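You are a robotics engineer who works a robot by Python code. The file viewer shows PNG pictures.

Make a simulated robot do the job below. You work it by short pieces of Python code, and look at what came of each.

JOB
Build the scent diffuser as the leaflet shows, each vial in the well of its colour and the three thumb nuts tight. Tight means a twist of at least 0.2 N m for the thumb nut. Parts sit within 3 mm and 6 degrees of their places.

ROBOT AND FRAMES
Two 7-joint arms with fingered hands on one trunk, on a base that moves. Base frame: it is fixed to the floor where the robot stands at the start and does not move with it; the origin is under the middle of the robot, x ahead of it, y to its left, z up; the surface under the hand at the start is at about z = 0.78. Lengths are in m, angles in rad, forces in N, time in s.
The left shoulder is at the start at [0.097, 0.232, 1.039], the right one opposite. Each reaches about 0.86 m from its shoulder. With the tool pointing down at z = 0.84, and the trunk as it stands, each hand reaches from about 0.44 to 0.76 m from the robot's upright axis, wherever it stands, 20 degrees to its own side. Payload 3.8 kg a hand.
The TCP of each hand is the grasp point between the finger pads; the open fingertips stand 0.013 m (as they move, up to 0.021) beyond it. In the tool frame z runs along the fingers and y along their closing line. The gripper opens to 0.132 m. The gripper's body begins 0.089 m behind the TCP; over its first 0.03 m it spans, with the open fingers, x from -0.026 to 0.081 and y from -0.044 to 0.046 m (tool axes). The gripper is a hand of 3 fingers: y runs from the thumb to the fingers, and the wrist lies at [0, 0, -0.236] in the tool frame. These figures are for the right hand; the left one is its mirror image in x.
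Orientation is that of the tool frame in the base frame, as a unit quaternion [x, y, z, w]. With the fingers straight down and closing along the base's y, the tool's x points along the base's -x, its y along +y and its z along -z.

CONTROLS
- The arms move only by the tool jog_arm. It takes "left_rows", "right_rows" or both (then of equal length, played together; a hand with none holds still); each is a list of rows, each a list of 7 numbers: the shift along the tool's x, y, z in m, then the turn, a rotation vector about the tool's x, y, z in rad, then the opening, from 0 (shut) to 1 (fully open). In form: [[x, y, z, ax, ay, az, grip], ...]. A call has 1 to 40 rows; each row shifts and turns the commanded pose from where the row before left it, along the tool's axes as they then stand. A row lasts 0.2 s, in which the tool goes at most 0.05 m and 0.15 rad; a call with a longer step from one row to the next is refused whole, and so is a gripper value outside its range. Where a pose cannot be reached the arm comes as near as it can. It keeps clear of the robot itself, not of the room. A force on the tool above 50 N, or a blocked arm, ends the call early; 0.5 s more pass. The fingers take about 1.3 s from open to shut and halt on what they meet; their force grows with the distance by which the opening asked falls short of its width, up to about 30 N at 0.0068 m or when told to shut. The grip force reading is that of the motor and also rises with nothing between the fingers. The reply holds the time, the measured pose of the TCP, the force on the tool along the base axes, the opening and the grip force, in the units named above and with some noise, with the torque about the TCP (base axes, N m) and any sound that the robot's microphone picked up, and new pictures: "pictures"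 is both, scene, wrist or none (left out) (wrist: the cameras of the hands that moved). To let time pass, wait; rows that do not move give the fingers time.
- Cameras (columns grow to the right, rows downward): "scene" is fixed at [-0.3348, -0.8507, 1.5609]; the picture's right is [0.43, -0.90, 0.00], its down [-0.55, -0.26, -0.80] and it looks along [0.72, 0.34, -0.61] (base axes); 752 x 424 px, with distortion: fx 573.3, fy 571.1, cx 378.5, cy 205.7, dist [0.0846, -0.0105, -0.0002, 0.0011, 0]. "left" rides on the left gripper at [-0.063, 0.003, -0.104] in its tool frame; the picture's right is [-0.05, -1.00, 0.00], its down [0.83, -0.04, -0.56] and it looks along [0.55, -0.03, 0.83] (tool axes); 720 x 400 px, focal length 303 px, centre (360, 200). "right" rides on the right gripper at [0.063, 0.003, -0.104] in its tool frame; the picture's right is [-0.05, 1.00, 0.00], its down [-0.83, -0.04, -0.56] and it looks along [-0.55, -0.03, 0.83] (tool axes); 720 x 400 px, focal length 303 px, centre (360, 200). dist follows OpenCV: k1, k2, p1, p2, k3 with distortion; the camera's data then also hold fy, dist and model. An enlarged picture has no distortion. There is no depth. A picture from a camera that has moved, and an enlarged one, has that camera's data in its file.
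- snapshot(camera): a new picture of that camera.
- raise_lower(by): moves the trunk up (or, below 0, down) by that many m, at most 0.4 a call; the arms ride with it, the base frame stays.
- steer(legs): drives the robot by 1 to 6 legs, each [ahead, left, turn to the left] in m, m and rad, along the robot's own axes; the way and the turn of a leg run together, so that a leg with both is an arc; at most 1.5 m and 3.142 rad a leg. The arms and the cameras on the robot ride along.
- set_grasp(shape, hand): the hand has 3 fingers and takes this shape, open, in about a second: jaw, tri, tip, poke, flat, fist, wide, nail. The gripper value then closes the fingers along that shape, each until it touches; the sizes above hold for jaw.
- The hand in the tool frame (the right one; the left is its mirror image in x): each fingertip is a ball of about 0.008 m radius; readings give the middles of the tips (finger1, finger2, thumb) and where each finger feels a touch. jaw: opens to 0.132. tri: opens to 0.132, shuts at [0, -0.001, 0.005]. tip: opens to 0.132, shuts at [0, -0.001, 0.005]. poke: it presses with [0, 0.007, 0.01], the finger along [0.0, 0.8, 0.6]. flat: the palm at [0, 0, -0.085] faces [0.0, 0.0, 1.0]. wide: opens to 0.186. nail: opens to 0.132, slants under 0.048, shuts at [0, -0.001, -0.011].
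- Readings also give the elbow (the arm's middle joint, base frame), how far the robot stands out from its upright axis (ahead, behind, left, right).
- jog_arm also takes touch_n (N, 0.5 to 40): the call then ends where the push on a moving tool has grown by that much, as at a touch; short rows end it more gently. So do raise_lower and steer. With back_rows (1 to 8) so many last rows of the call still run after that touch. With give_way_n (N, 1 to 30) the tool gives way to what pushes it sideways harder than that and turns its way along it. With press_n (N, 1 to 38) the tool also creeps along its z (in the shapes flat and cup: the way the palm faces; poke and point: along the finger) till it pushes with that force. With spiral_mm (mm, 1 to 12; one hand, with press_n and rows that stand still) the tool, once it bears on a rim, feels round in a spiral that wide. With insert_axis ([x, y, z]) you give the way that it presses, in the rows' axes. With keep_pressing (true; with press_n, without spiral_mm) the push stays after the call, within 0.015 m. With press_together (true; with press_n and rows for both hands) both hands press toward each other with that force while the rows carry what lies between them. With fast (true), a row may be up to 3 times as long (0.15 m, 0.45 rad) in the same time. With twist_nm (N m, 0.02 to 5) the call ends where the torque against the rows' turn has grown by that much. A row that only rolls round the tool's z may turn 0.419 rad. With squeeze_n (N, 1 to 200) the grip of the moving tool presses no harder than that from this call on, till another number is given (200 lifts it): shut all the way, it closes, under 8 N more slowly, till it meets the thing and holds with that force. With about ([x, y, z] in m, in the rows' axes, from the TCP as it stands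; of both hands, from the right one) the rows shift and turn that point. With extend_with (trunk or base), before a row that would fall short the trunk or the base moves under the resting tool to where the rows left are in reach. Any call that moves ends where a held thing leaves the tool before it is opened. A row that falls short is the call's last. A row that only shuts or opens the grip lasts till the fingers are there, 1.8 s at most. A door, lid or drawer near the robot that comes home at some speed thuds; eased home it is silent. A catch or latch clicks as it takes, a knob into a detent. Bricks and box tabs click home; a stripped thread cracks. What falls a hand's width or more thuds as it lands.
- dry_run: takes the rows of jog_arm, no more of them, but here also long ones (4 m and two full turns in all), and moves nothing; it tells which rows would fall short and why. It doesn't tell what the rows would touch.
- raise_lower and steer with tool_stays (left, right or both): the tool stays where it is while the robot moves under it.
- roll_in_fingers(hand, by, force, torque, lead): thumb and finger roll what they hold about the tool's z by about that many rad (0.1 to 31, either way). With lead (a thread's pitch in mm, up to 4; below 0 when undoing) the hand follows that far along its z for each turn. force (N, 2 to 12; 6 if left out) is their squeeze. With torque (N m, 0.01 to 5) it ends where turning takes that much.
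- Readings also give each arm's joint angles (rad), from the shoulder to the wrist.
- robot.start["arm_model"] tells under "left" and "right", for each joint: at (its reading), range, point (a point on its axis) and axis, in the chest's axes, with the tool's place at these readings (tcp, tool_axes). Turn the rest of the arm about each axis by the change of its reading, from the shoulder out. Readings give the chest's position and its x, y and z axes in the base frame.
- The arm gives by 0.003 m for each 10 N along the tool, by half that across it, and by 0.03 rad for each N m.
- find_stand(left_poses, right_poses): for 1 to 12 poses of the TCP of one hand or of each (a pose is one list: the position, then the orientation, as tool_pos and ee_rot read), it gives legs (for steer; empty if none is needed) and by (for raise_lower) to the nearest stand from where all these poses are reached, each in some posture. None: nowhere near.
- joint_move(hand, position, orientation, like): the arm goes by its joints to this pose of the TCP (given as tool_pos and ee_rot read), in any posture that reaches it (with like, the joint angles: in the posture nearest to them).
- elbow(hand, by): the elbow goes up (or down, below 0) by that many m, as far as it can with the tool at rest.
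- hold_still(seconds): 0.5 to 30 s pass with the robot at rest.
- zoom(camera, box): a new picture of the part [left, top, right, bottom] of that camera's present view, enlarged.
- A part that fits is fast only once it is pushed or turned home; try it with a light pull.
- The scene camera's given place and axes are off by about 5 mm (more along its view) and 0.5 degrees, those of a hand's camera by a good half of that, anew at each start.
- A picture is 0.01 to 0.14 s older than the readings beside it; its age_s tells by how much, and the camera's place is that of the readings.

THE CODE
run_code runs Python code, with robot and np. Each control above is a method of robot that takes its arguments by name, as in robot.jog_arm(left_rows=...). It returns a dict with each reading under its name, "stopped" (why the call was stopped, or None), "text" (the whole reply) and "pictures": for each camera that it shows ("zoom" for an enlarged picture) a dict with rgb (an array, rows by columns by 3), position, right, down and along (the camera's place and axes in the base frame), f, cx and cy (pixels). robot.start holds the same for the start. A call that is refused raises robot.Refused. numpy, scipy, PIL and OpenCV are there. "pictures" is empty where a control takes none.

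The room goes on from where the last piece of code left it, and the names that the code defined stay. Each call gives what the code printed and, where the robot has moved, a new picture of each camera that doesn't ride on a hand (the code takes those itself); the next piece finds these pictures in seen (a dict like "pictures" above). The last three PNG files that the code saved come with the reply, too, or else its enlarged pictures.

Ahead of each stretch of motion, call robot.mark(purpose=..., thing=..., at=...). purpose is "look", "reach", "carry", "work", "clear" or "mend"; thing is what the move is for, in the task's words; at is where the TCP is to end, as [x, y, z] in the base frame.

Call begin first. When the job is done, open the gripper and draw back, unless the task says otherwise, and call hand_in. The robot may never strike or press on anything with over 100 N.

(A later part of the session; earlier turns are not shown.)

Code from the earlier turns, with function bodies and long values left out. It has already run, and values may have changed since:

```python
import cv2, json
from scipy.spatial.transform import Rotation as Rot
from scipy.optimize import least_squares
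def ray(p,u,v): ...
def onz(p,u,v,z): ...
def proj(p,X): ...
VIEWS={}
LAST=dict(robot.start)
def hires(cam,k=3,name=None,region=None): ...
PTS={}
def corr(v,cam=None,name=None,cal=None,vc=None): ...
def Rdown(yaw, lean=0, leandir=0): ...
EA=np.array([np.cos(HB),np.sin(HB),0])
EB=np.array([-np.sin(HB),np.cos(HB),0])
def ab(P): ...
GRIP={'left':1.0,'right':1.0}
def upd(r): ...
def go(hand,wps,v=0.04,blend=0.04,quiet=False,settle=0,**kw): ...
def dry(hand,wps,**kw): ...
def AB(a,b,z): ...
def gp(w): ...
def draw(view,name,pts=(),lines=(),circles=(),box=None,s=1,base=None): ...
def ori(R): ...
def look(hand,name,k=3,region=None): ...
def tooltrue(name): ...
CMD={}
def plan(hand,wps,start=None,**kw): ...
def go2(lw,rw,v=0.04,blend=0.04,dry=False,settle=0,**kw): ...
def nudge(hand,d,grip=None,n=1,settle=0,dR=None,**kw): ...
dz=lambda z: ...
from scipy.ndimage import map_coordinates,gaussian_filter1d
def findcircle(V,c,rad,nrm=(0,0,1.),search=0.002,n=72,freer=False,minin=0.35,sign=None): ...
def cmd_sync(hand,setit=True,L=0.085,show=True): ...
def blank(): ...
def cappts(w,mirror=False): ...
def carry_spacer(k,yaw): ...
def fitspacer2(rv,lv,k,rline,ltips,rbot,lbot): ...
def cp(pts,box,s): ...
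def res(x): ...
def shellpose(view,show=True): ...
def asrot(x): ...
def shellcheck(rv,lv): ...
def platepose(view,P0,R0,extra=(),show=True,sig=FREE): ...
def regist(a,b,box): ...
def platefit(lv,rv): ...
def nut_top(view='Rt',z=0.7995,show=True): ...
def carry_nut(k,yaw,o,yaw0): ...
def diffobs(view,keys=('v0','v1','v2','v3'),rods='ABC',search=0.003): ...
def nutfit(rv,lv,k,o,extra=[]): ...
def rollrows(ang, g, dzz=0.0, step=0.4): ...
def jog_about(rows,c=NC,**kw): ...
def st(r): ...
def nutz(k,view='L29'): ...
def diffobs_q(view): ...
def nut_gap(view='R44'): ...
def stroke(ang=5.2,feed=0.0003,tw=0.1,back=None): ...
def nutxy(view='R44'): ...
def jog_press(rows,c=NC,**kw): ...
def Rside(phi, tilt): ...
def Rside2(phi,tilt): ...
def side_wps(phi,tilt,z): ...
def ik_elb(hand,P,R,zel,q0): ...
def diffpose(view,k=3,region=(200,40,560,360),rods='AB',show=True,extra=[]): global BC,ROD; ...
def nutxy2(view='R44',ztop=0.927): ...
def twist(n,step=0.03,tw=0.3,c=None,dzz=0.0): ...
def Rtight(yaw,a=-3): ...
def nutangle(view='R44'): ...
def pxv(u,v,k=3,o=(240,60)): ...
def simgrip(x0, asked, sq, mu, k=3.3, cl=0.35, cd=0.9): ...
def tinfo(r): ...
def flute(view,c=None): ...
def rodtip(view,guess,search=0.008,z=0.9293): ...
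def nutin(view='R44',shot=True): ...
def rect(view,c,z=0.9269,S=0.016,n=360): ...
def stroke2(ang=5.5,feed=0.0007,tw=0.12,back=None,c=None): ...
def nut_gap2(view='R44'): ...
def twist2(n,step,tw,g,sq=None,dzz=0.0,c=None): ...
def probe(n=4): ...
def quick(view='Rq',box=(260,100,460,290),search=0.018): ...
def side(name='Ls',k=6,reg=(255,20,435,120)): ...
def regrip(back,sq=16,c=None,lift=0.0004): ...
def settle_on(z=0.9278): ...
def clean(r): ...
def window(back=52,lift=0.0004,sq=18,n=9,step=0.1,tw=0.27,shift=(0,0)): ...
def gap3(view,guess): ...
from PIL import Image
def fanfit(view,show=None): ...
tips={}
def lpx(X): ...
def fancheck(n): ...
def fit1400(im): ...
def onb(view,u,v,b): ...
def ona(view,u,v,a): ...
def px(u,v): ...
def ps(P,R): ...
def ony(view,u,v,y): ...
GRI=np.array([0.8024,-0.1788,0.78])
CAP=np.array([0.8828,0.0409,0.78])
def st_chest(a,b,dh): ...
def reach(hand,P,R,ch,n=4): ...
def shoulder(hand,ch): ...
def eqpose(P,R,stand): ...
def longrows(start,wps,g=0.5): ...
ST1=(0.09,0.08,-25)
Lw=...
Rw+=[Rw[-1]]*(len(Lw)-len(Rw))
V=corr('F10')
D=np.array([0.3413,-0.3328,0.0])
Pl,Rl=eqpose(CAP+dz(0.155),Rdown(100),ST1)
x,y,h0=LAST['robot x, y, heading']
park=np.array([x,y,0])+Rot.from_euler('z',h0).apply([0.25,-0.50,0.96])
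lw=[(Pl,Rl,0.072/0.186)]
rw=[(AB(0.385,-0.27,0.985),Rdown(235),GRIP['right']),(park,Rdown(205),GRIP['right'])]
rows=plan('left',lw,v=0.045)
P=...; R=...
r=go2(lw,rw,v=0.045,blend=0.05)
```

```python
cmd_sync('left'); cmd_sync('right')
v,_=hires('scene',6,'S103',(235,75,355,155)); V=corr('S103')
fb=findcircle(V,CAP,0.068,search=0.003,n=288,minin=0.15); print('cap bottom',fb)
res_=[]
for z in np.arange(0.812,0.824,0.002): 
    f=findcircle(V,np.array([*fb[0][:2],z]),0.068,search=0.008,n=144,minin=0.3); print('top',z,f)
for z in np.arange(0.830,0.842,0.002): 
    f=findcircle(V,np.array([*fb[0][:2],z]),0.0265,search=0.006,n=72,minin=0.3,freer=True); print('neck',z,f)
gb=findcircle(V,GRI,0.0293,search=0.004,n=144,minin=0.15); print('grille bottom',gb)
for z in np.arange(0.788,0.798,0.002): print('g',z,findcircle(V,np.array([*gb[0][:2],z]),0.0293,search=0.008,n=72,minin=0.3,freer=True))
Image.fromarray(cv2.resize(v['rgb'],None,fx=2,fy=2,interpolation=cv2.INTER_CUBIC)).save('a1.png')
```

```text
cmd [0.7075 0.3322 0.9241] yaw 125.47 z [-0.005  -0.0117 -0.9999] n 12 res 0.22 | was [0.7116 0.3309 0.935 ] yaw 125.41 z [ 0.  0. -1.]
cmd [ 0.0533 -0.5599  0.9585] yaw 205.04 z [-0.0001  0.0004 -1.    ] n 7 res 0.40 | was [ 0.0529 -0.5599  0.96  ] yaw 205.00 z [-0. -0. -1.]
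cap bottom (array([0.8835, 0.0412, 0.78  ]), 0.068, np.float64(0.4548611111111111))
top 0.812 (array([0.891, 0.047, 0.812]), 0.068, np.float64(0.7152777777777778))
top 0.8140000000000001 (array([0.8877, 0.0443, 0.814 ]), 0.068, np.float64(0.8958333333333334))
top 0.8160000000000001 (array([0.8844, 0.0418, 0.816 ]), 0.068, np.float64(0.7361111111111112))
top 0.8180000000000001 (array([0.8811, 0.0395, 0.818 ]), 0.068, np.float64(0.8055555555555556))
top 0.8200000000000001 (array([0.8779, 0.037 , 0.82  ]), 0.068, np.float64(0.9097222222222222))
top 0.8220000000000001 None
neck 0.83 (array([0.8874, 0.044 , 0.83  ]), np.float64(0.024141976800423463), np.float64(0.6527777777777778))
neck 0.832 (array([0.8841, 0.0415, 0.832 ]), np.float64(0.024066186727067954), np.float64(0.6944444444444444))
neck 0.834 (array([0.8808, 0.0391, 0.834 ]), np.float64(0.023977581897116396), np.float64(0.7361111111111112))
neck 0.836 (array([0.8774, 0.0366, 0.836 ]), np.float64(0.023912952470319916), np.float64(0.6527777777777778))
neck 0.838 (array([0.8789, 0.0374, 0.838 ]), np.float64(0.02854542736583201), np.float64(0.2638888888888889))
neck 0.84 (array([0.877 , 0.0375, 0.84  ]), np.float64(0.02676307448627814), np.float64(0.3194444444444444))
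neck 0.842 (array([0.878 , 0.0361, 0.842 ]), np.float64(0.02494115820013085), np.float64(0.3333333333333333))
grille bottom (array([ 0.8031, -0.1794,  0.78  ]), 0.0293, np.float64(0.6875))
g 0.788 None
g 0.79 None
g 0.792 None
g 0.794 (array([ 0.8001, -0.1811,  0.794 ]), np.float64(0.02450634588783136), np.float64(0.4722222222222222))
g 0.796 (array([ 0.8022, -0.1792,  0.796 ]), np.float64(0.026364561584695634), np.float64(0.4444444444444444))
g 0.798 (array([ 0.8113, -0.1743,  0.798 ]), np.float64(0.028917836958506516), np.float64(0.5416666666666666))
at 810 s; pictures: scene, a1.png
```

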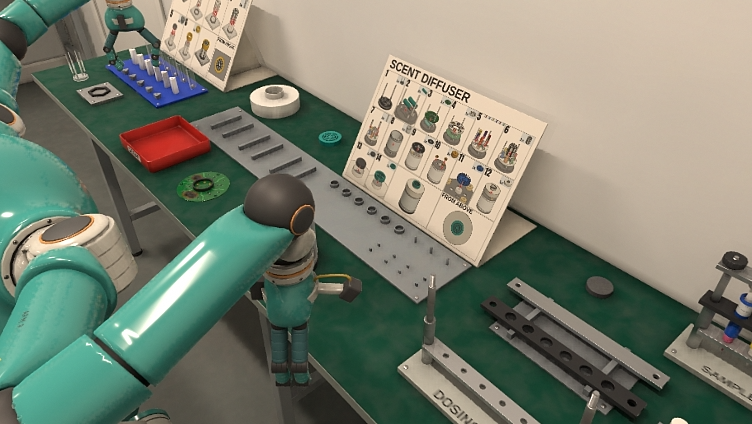

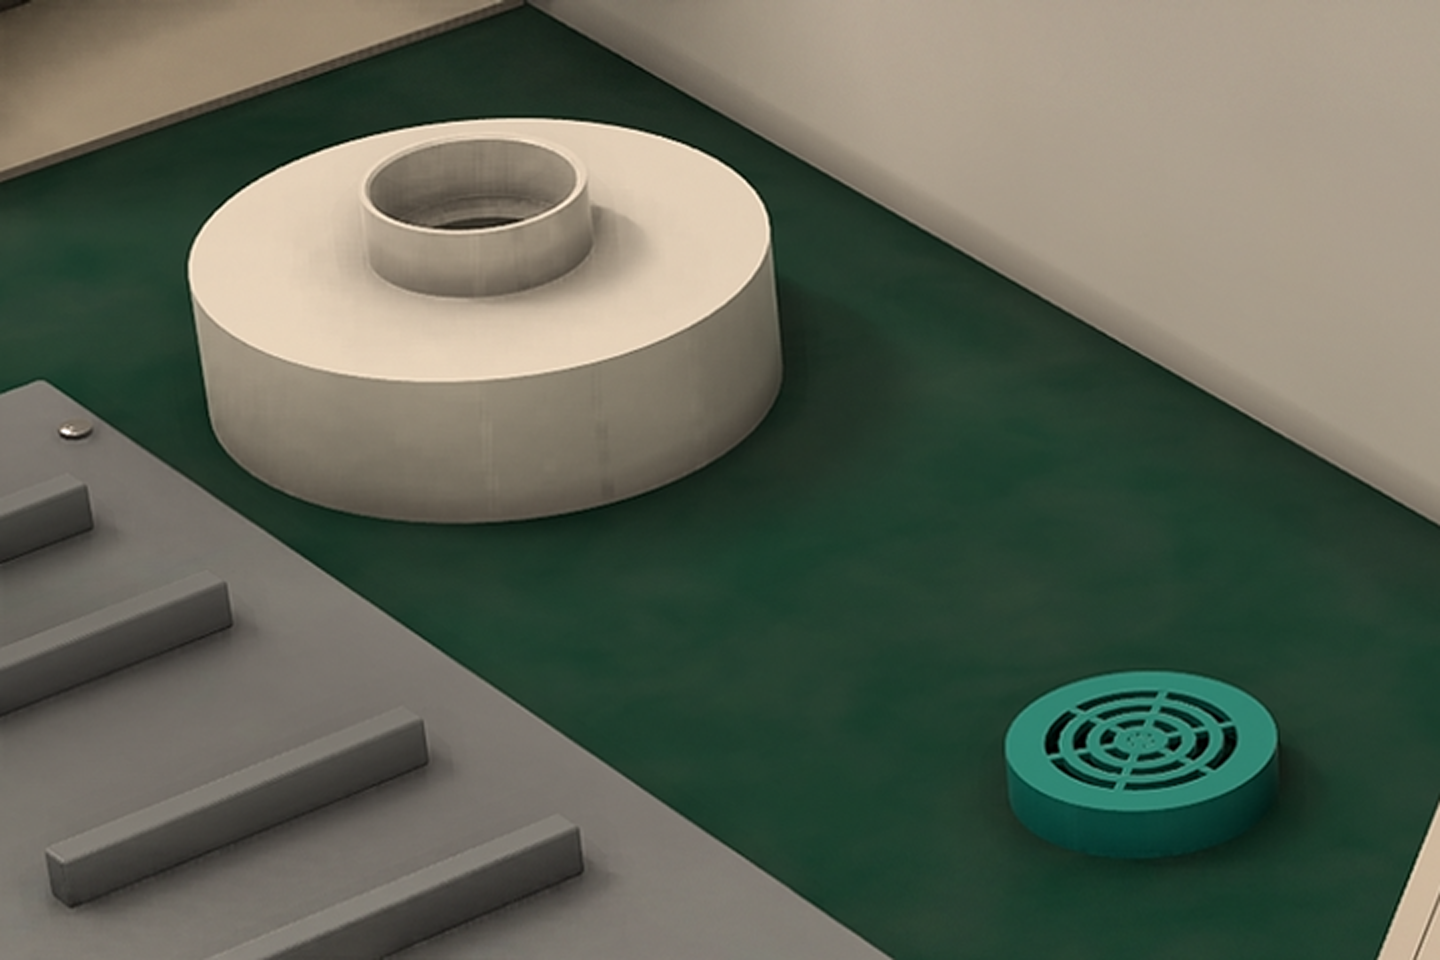

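```python
CAP=np.array([0.8835,0.0412,0.78]); GRI=np.array([0.8031,-0.1794,0.78])
def leg_to(stand):
    a,b,dh=stand; x,y,h=LAST['robot x, y, heading']; th=np.radians(-23.5+dh)-h
    d=Rot.from_euler('z',-h).apply(AB(a,b,0)-[x,y,0]); d=Rot.from_euler('z',-th/2).apply(d)*((th/2)/np.sin(th/2) if abs(th)>1e-6 else 1)
    return [float(d[0]),float(d[1]),float(th)]
lg=leg_to(ST1); print(lg)
robot.mark(purpose='reach',thing='cap',at=[0.883,0.041,0.924])
r=upd(robot.steer(legs=[lg])); print(r['text'][:1500])
x,y,h=LAST['robot x, y, heading']; print(ab(np.array([x,y,0])),np.degrees(h)+23.5)
cmd_sync('left'); cmd_sync('right')
look('left','C1',3,(160,0,560,330)); Image.fromarray(VIEWS['C1']['rgb']).save('a1.png')
```

```text
[0.05482573528783517, 0.08848187915370395, -0.44348468721724976]
clock: 812.5
left_tool_pos: [0.8782, 0.0592, 0.9241]
left_ee_rot: [-0.095, 0.995, -0.005, -0.006]
left_force: [-0.9, 0.8, 0.3]
left_wrist_torque: [0.02, 0.01, 0.01]
left_finger_gap: 0.0697
left_finger_force: 0.0
left_shape: wide
left_fingertips: [[-0.012, 0.0445, 0.0051], [0.0119, 0.0432, 0.0055], [0.0002, -0.0441, 0.0034]]
left_joint angles: [1.48, 1.663, -0.586, 1.148, -1.562, 1.895, -0.628]
left_elbow: [0.6528, 0.2299, 1.0653]
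right_tool_pos: [-0.0859, -0.4831, 0.9586]
right_ee_rot: [0.709, -0.705, 0.002, 0.0]
right_force: [-0.2, -0.6, 0.3]
right_wrist_torque: [0.01, -0.01, 0.0]
right_finger_gap: 0.0608
right_finger_force: 0.0
right_shape: tip
right_fingertips: [[0.0114, 0.0375, 0.0057], [-0.0123, 0.0378, 0.0046], [0.0001, -0.0398, 0.0037]]
right_joint angles: [2.15, 2.545, -1.272, 2.159, -1.134, 1.838, -0.67]
right_elbow: [-0.2944, -0.2865, 1.1034]
trunk travel left (down, up): [-0.323, 0.159]
robot x, y, heading: [0.1131, 0.0373, -0.824]
stands out: [0.572, 0.284, 0.663, 0.586]
chest position: [0.1475, -0.001, 1.0236]
chest axes: [[0.579, -0.6307, -0.5166], [0.7366, 0.6763, -0.0002], [0.3495, -0.3805, 0.8562]]
[0.0888 0.0793] -23.711722318779834
cmd [0.8791 0.0582 0.9245] yaw 100.97 z [-0.01   -0.0113 -0.9999] n 12 res 0.23 | was [0.7075 0.3322 0.9241] yaw 125.47 z [-0.005  -0.0117 -0.9999]
cmd [-0.0869 -0.4823  0.9582] yaw 180.35 z [ 0.0031  0.0027 -1.    ] n 7 res 0.32 | was [ 0.0533 -0.5599  0.9585] yaw 205.04 z [-0.0001  0.0004 -1.    ]
at 812 s; pictures: scene, a1.png
```

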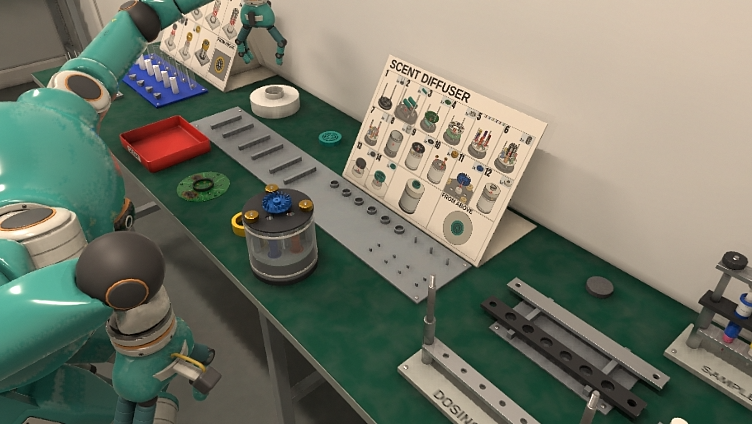

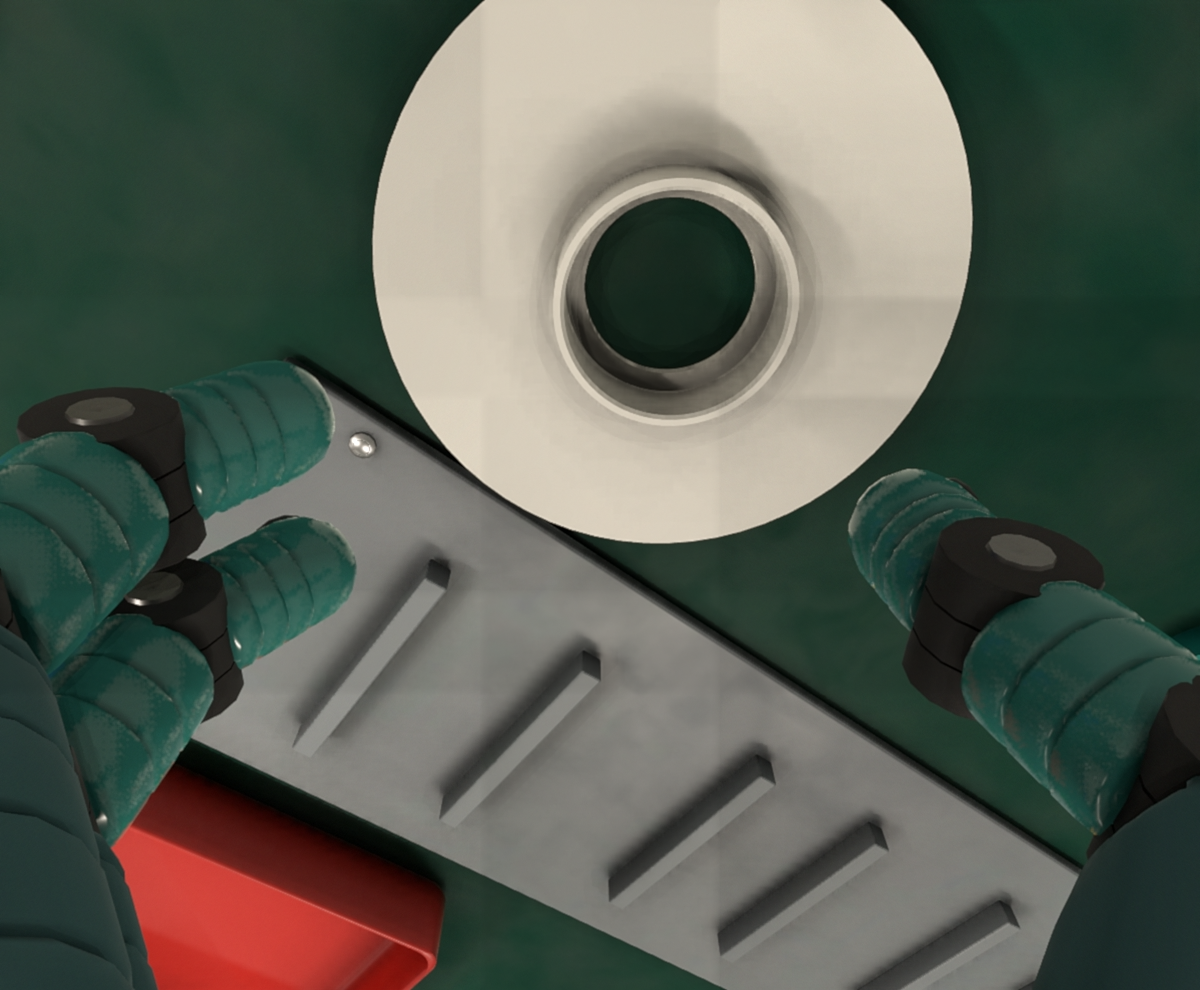

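```python
V=corr('C1'); Pt,Rt=tooltrue('C1'); print(Pt,ori(Rt))
print('screw',onz(V,361,444,PTS['scrBL'][2]),PTS['scrBL'])
for z in (0.815,0.8166,0.818): print('top',z,findcircle(V,CAP*[1,1,0]+dz(z),0.068,search=0.004,n=144,minin=0.3,freer=True))
for z in (0.831,0.8324,0.834): print('neck in',z,findcircle(V,CAP*[1,1,0]+dz(z),0.024,search=0.003,minin=0.3,freer=True,sign=1),'out',findcircle(V,CAP*[1,1,0]+dz(z),0.0262,search=0.003,minin=0.3,freer=True,sign=-1))
for z in (0.812,0.8145,0.8166,0.819): print('hole',z,findcircle(V,CAP*[1,1,0]+dz(z),0.0195,search=0.004,minin=0.3,freer=True))
v,_=hires('scene',6,'S104',(225,170,345,295)); Image.fromarray(cv2.resize(v['rgb'],None,fx=1.5,fy=1.5,interpolation=cv2.INTER_CUBIC)).save('a1.png')
Vs=corr('S104'); print('plate scene',findcircle(Vs,D+dz(0.913),0.065,search=0.003,n=144,minin=0.25))
```

```text
[0.878  0.0591 0.9245] yaw 100.86 z [-0.0096 -0.011  -0.9999]
screw [0.8123 0.1132 0.7856] [0.8132 0.112  0.7856]
top 0.815 (array([0.8837, 0.0425, 0.815 ]), np.float64(0.06877395802584496), np.float64(0.7986111111111112))
top 0.8166 (array([0.8841, 0.0427, 0.8166]), np.float64(0.06826563659802053), np.float64(0.7986111111111112))
top 0.818 (array([0.8845, 0.0429, 0.818 ]), np.float64(0.06780455113638538), np.float64(0.7986111111111112))
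neck in 0.831 (array([0.8837, 0.0426, 0.831 ]), np.float64(0.024404560348468794), np.float64(0.9722222222222222)) out (array([0.8835, 0.0424, 0.831 ]), np.float64(0.026882023075032332), np.float64(0.9861111111111112))
neck in 0.8324 (array([0.8835, 0.0427, 0.8324]), np.float64(0.024790824445892538), np.float64(0.6666666666666666)) out (array([0.8839, 0.0427, 0.8324]), np.float64(0.026693032911893386), np.float64(0.9861111111111112))
neck in 0.834 (array([0.8846, 0.043 , 0.834 ]), np.float64(0.024037478280145148), np.float64(0.9722222222222222)) out (array([0.8843, 0.0429, 0.834 ]), np.float64(0.026477418677912038), np.float64(0.9861111111111112))
hole 0.812 (array([0.8834, 0.0423, 0.812 ]), np.float64(0.019916581796421463), np.float64(0.9166666666666666))
hole 0.8145 (array([0.8841, 0.0427, 0.8145]), np.float64(0.01968503333544401), np.float64(0.9583333333333334))
hole 0.8166 (array([0.8846, 0.043 , 0.8166]), np.float64(0.01945679500488179), np.float64(0.8888888888888888))
hole 0.819 (array([0.8852, 0.0434, 0.819 ]), np.float64(0.01928992735938177), np.float64(0.9583333333333334))
plate scene (array([ 0.3421, -0.3317,  0.913 ]), 0.065, np.float64(0.7638888888888888))
at 812 s; pictures: a1.png
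```

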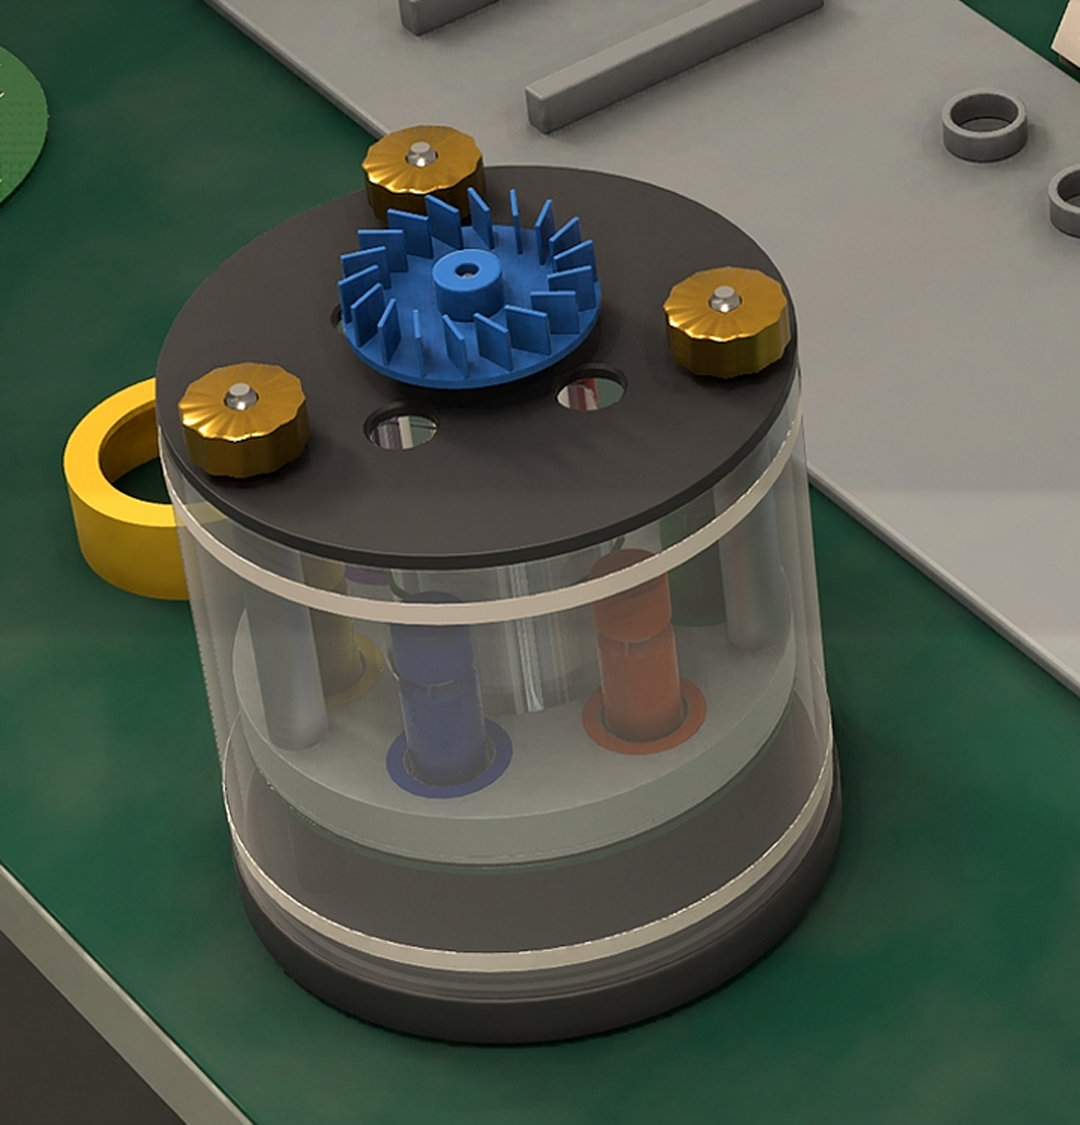

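```python
CAPL=np.array([0.8841,0.0428,0.8168]); Rc=Rdown(100)
T=CAPL+dz(0.0168)-Rc.apply([0,0.0013,0]); print(T)
robot.mark(purpose='reach',thing='cap',at=[float(v) for v in T])
def stl(r):
    print('stop',r['stopped'],'t',r['clock'],'P',r['left_tool_pos'],'F',r['left_force'],'T',r['left_wrist_torque'],'gap',r['left_finger_gap'],'gf',r['left_finger_force'],'q',np.round(r['left_joint angles'],2).tolist(),r.get('heard'))
    print('   tips',r['left_fingertips'],r.get('left_touch'))
r=go('left',[(T+dz(0.035),Rc,None),(T+dz(0.008),Rc,None)],v=0.03,blend=0.02,quiet=True); stl(r)
r=nudge('left',dz(-0.008),n=2,settle=1,quiet=True,touch_n=4); stl(r)
look('left','C2',3,(160,20,560,330)); Pt,Rt=tooltrue('C2'); print(Pt,ori(Rt)); V=corr('C2')
print(findcircle(V,CAPL+dz(0.016),0.0265,search=0.002,sign=-1,freer=True),findcircle(V,CAPL+dz(-0.0023),0.0196,search=0.002,freer=True))
Image.fromarray(VIEWS['C2']['rgb']).save('a1.png')
```

```text
[0.8843 0.0415 0.8336]
stop None t 813.8 P [0.8832, 0.0409, 0.8398] F [0.6, -0.4, -0.1] T [0.02, -0.02, 0.0] gap 0.0697 gf 0.0 q [1.31, 1.62, -0.61, 1.21, -1.55, 1.7, -0.59] None
   tips [[-0.012, 0.0445, 0.0051], [0.0119, 0.0432, 0.0055], [0.0002, -0.0441, 0.0034]] None
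stop None t 814.6 P [0.884, 0.0422, 0.8342] F [-0.6, -0.8, -0.3] T [0.01, 0.03, 0.01] gap 0.0697 gf 0.0 q [1.3, 1.62, -0.62, 1.21, -1.54, 1.68, -0.6] None
   tips [[-0.012, 0.0445, 0.0051], [0.0119, 0.0432, 0.0055], [0.0002, -0.0441, 0.0034]] None
[0.884  0.0422 0.8341] yaw 100.03 z [ 0.0016  0.004  -1.    ]
(array([0.8845, 0.0426, 0.8328]), np.float64(0.02658856671197998), np.float64(0.6527777777777778)) (array([0.8848, 0.0427, 0.8145]), np.float64(0.019741791285648132), np.float64(0.6944444444444444))
at 815 s; pictures: scene, a1.png
```

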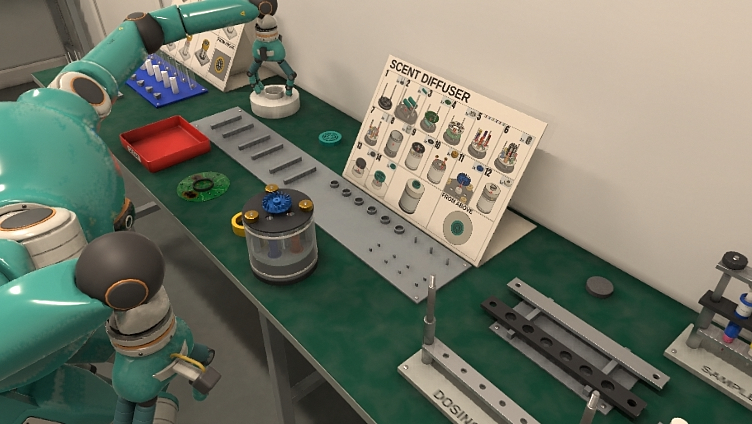

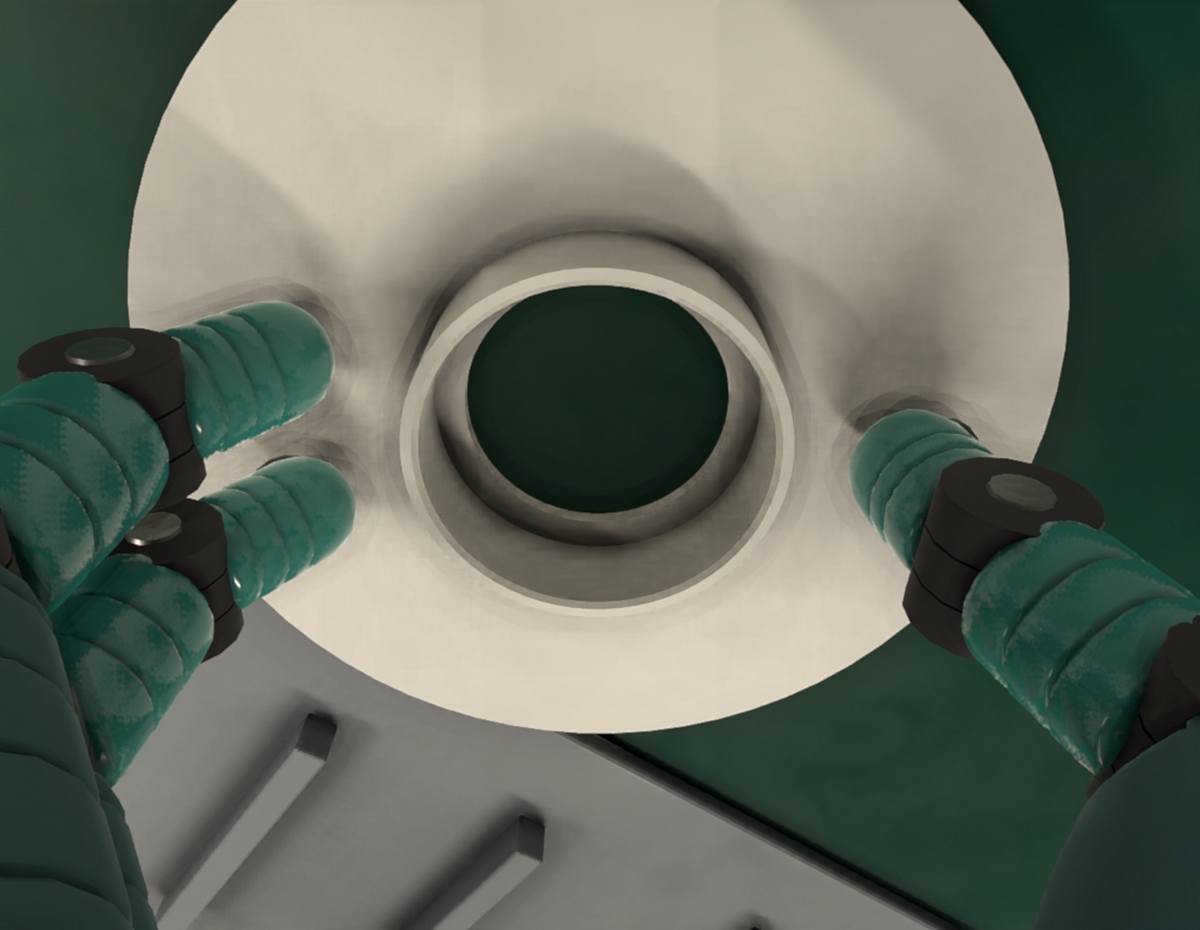

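```python
r=nudge('left',dz(-0.0008),grip=0.038/0.186,n=1,settle=2,quiet=True,squeeze_n=7.5); stl(r)
look('left','C3',3,(160,20,560,330)); Pt,Rt=tooltrue('C3'); print(Pt,ori(Rt))
Image.fromarray(VIEWS['C3']['rgb']).save('a1.png')
```

```text
stop None t 815.7 P [0.8845, 0.0427, 0.8337] F [1.1, 0.2, 1.0] T [-0.01, -0.01, 0.03] gap 0.0467 gf 8.0 q [1.3, 1.62, -0.62, 1.21, -1.54, 1.68, -0.6] None
   tips [[-0.0118, 0.0312, 0.0047], [0.0118, 0.0301, 0.0055], [-0.0002, -0.0323, 0.0035]] [[-0.0093, 0.0244, 0.005], [0.0096, 0.0254, 0.0051], [0.0005, -0.0246, 0.004]]
[0.8846 0.0429 0.8327] yaw 100.04 z [ 0.0015  0.0043 -1.    ]
at 816 s; pictures: scene, a1.png
```

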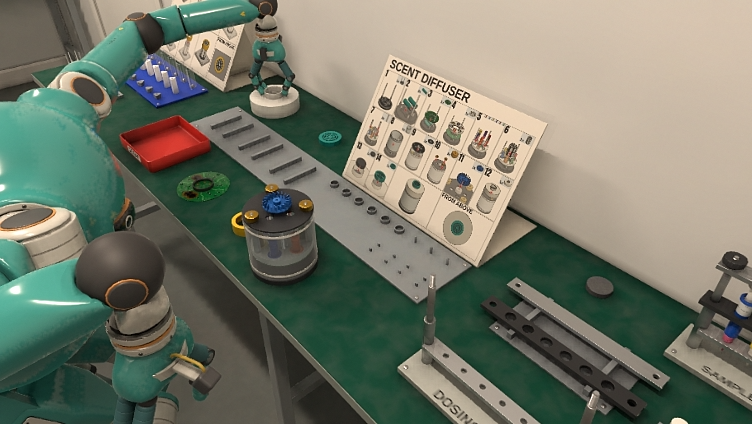

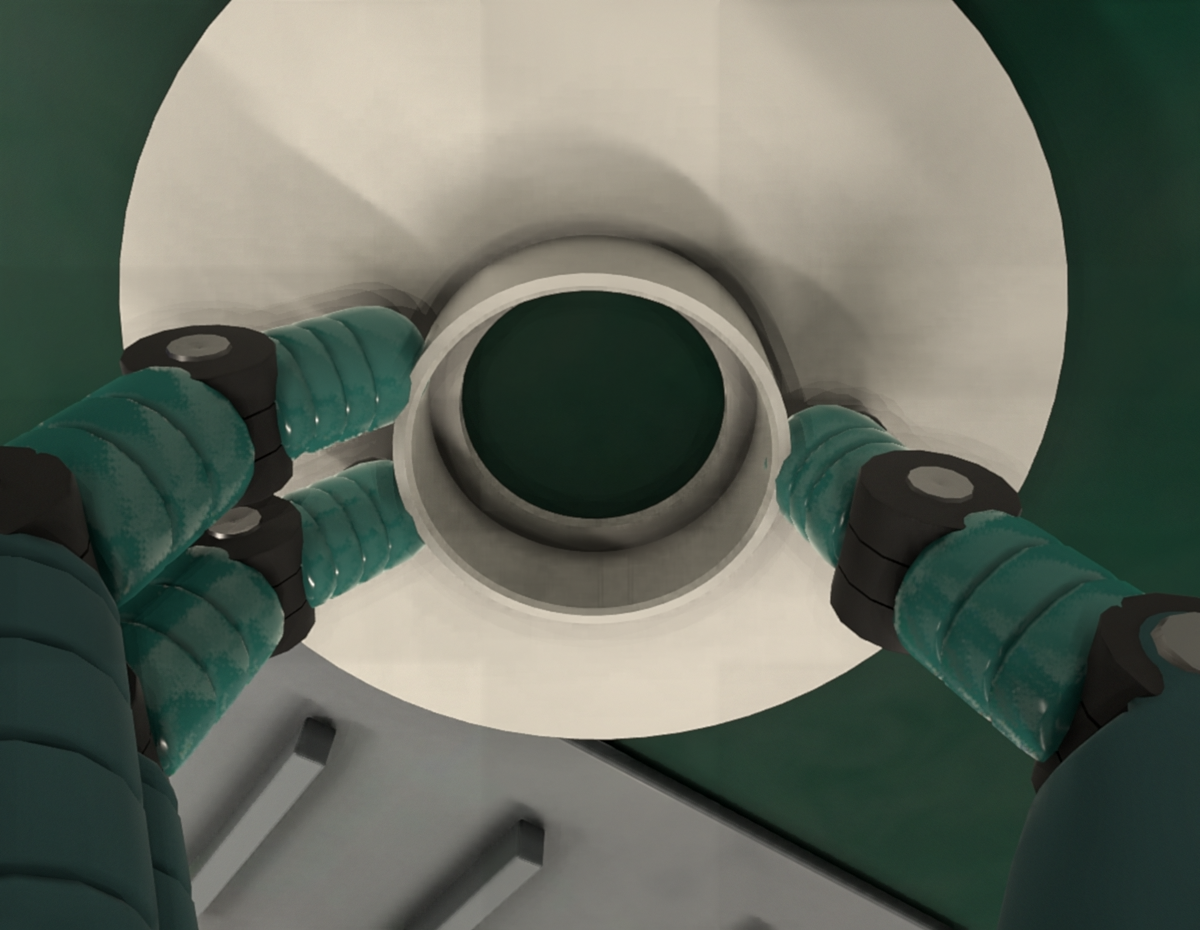

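```python
robot.mark(purpose='carry',thing='cap',at=[0.341,-0.333,0.96])
r=nudge('left',dz(0.03),n=4,quiet=True); stl(r)
look('left','C4',3,(160,0,560,330)); Pt,Rt=tooltrue('C4'); print(Pt,ori(Rt))
def edgepts(V,c,rad,nrm,sr=0.001,n=120,sign=None,thr=6):
    nrm=np.array(nrm,float); e1=np.cross(nrm,[0.3,0.5,0.81]); e1/=np.linalg.norm(e1); e2=np.cross(nrm,e1)
    th=np.linspace(0,2*np.pi,n,endpoint=False); t=np.linspace(-sr,sr,61); Dd=np.cos(th)[:,None]*e1+np.sin(th)[:,None]*e2
    X=c+Dd[:,None]*(rad+t)[None,:,None]; U=proj(V,X.reshape(-1,3)); H,W=V['rgb'].shape[:2]
    ok=((U[:,0]>2)&(U[:,0]<W-3)&(U[:,1]>2)&(U[:,1]<H-3)).reshape(n,-1).all(1)
    I=np.stack([map_coordinates(V['rgb'][...,k].astype(np.float32),[U[:,1],U[:,0]],order=1,mode='nearest') for k in range(3)],-1).reshape(n,-1,3)
    G=gaussian_filter1d(I,3,axis=1,order=1); g=np.linalg.norm(G,axis=2)
    if sign is not None: g=g*(G.sum(2)*sign>0)
    j=g.argmax(1); s_=g.max(1); good=ok&(j>3)&(j<57)&(s_>0.4*np.median(s_[ok]))
    return U.reshape(n,-1,2)[np.arange(n),j][good]
def circfit(V,circs,c0,n0,sr=0.0012,it=3,tilt=0.03,show=None):
    c=np.array(c0,float); nr=np.array(n0,float)
    for k in range(it):
        E=[edgepts(V,c+nr*h,rad,nr,sr=sr if k==0 else sr*0.6,sign=sg) for rad,h,sg in circs]
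        rays=[np.array([ray(V,u,v)[1] for u,v in e]).reshape(-1,3) for e in E]; o=np.array(V['position'])
        def res(x):
            cc=c+x[:3]; nn=Rot.from_rotvec([x[3],x[4],0]).apply(nr); out=[]
            for (rad,h,sg),d in zip(circs,rays):
                p=cc+nn*h; t=((p-o)@nn)/(d@nn); out.append((np.linalg.norm(o+t[:,None]*d-p,axis=1)-rad)/1e-4)
            return np.concatenate(out+[x[3:5]/tilt])
        s=least_squares(res,np.zeros(5),loss='cauchy',x_scale=1e-3); c=c+s.x[:3]; nr=Rot.from_rotvec([s.x[3],s.x[4],0]).apply(nr)
    if show: draw(V,show,circles=[(c+nr*h,rad,nr) for rad,h,sg in circs])
    return c,nr,[len(e) for e in E],float(np.median(np.abs(s.fun))*0.1)
CAPC=[(0.0682,0,-1),(0.0266,0.016,-1),(0.0242,0.016,1),(0.0196,-0.0023,1)]
def capin(view,show=None,guess=(0,0.0005,0.016)):
    V=corr(view); Pt,Rt=tooltrue(view); c,n,cnt,e=circfit(V,CAPC,Pt+Rt.apply(guess),-Rt.as_matrix()[:,2],show=show)
    ct=Rt.inv().apply(c-Pt); nt=Rt.inv().apply(n); print(view,'cap top',c,'n',n,'| tool',ct*1000,nt,cnt,round(e,3)); return c,n,ct,nt
capin('C3'); cc=capin('C4','a1.png')
```

```text
stop None t 816.8 P [0.885, 0.0424, 0.8617] F [1.0, 0.2, -0.7] T [0.01, -0.02, 0.02] gap 0.0461 gf 6.9 q [1.36, 1.62, -0.61, 1.19, -1.56, 1.75, -0.6] None
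   tips [[-0.0118, 0.0312, 0.0047], [0.0118, 0.0301, 0.0055], [-0.0002, -0.0323, 0.0035]] [[-0.0103, 0.0246, 0.0049], [0.0105, 0.025, 0.0058], [0.0013, -0.0259, 0.0049]]
[0.8847 0.0419 0.8619] yaw 100.04 z [ 0.0033  0.0039 -1.    ]
C3 cap top [0.8848 0.0439 0.8162] n [-0.0036  0.0006  1.    ] | tool [-0.2689  0.8969 16.4925] [ 0.0013  0.0052 -1.    ] [66, 70, 119, 108] 0.117
C4 cap top [0.8849 0.0428 0.845 ] n [-0.003  -0.0042  1.    ] | tool [-0.3093  0.7613 16.9088] [-0.0002 -0.0004 -1.    ] [73, 66, 120, 115] 0.095
at 817 s; pictures: scene, a1.png
```

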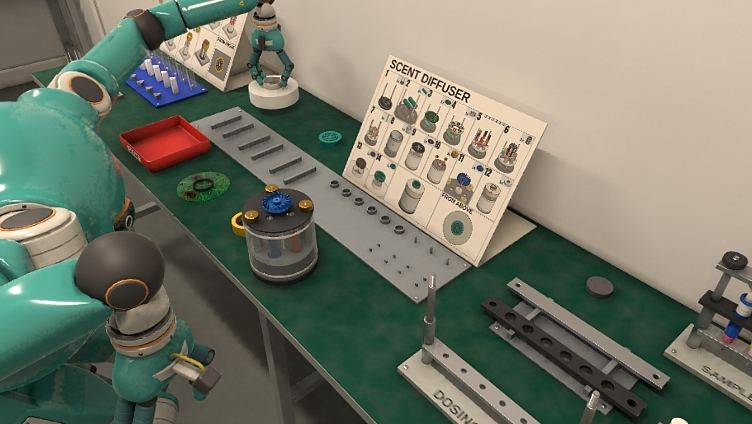

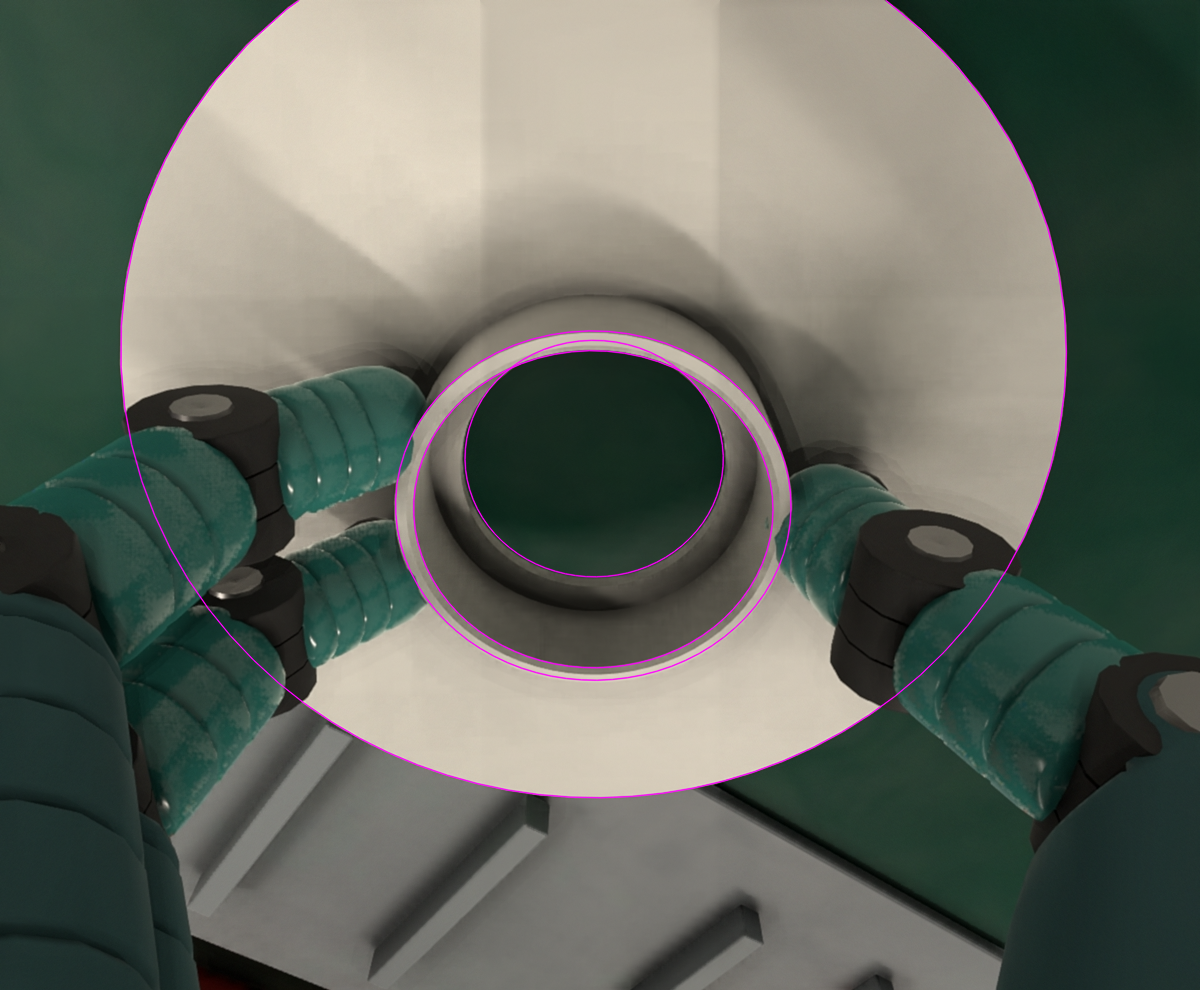

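```python
COFF=np.array([-0.0003,0.0008,0.0532]); Rc2=Rdown(32)
T=D+dz(0.934)-Rc2.apply(COFF); print(T)
wps=[(AB(0.735,0.30,0.905),Rdown(90),None),(AB(0.52,0.0,1.0),Rdown(50),None),(T+dz(0.011)+0.02*EB+0.009*EA,Rdown(34),None),(T,Rc2,None)]
dry('left',wps,v=0.04,blend=[0.06,0.06,0.012])
rows=plan('left',wps,v=0.04,blend=[0.06,0.06,0.012]); P,R=CMD['left']
for i,row in enumerate(rows):
    P=P+R.apply(row[:3]); R=R*Rot.from_rotvec(row[3:6]); print(i,ab(P).round(3),'dist %.3f bottom %.4f'%(np.linalg.norm((P-D)[:2]),P[2]-0.0532))
blank()
```

```text
[ 0.3405 -0.333   0.9872]
20 every row is in reach
left fingertips at the last pose, as now bent (base frame): [[0.373, -0.326, 0.981], [0.36, -0.306, 0.981], [0.313, -0.35, 0.982]]
0 [0.788 0.38 ] dist 0.647 bottom 0.8145
1 [0.773 0.358] dist 0.620 bottom 0.8248
2 [0.753 0.328] dist 0.584 bottom 0.8386
3 [0.732 0.297] dist 0.548 bottom 0.8511
4 [0.711 0.267] dist 0.510 bottom 0.8622
5 [0.689 0.236] dist 0.473 bottom 0.8720
6 [0.667 0.206] dist 0.435 bottom 0.8817
7 [0.645 0.175] dist 0.398 bottom 0.8914
8 [0.623 0.144] dist 0.360 bottom 0.9011
9 [0.602 0.114] dist 0.323 bottom 0.9108
10 [0.58  0.083] dist 0.286 bottom 0.9205
11 [0.558 0.053] dist 0.248 bottom 0.9302
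12 [0.536 0.021] dist 0.211 bottom 0.9388
13 [ 0.517 -0.012] dist 0.172 bottom 0.9442
14 [ 0.499 -0.047] dist 0.134 bottom 0.9462
15 [ 0.484 -0.082] dist 0.095 bottom 0.9458
16 [ 0.468 -0.117] dist 0.056 bottom 0.9454
17 [ 0.456 -0.145] dist 0.026 bottom 0.9446
18 [ 0.448 -0.162] dist 0.007 bottom 0.9381
19 [ 0.445 -0.17 ] dist 0.001 bottom 0.9340
at 817 s; pictures: scene, z0.png
```

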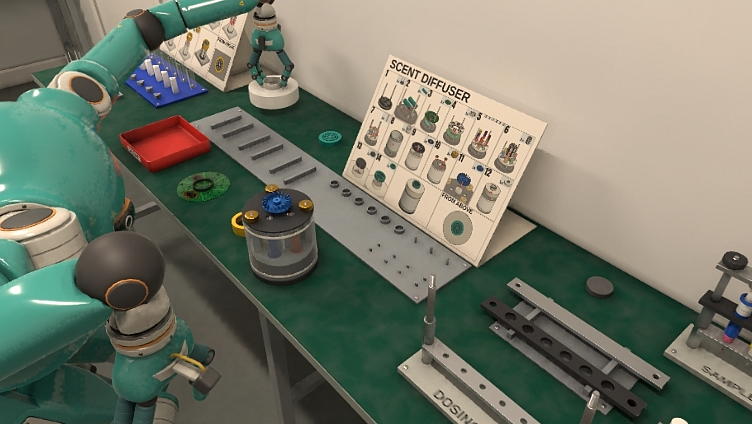

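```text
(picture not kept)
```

```python
wps=[(AB(0.735,0.30,0.905),Rdown(90),None),(AB(0.52,0.0,1.003),Rdown(50),None),(T+dz(0.014)+0.02*EB+0.009*EA,Rdown(34),None),(T+dz(0.001),Rc2,None)]
r=go('left',wps,v=0.04,blend=[0.06,0.06,0.012],quiet=True,settle=1); stl(r)
look('left','C5',3,(160,0,560,330)); Pt,Rt=tooltrue('C5'); print(Pt,ori(Rt)); cc=capin('C5')
Image.fromarray(VIEWS['C5']['rgb']).save('a1.png')
v,_=hires('scene',6,'S105',(225,145,345,295)); Image.fromarray(cv2.resize(v['rgb'],None,fx=1.3,fy=1.3,interpolation=cv2.INTER_CUBIC)).save('a2.png')
```

```text
stop None t 821.3 P [0.3401, -0.3313, 0.987] F [-0.5, -0.7, -0.2] T [-0.02, 0.01, -0.02] gap 0.046 gf 6.9 q [2.45, 0.55, -1.2, 1.52, -1.21, 1.77, -0.19] None
   tips [[-0.0122, 0.0299, 0.0046], [0.0118, 0.0301, 0.0055], [-0.0002, -0.0323, 0.0035]] [[-0.0096, 0.0246, 0.0048], [0.0099, 0.0248, 0.005], [0.0015, -0.0254, 0.0045]]
[ 0.3403 -0.3315  0.987 ] yaw 31.71 z [-0.0022  0.001  -1.    ]
C5 cap top [ 0.3409 -0.3315  0.9702] n [ 0.0021 -0.      1.    ] | tool [-0.2766  0.5774 16.8044] [ 0.0009  0.0004 -1.    ] [72, 82, 100, 108] 0.149
at 821 s; pictures: scene, a1.png, a2.png
```

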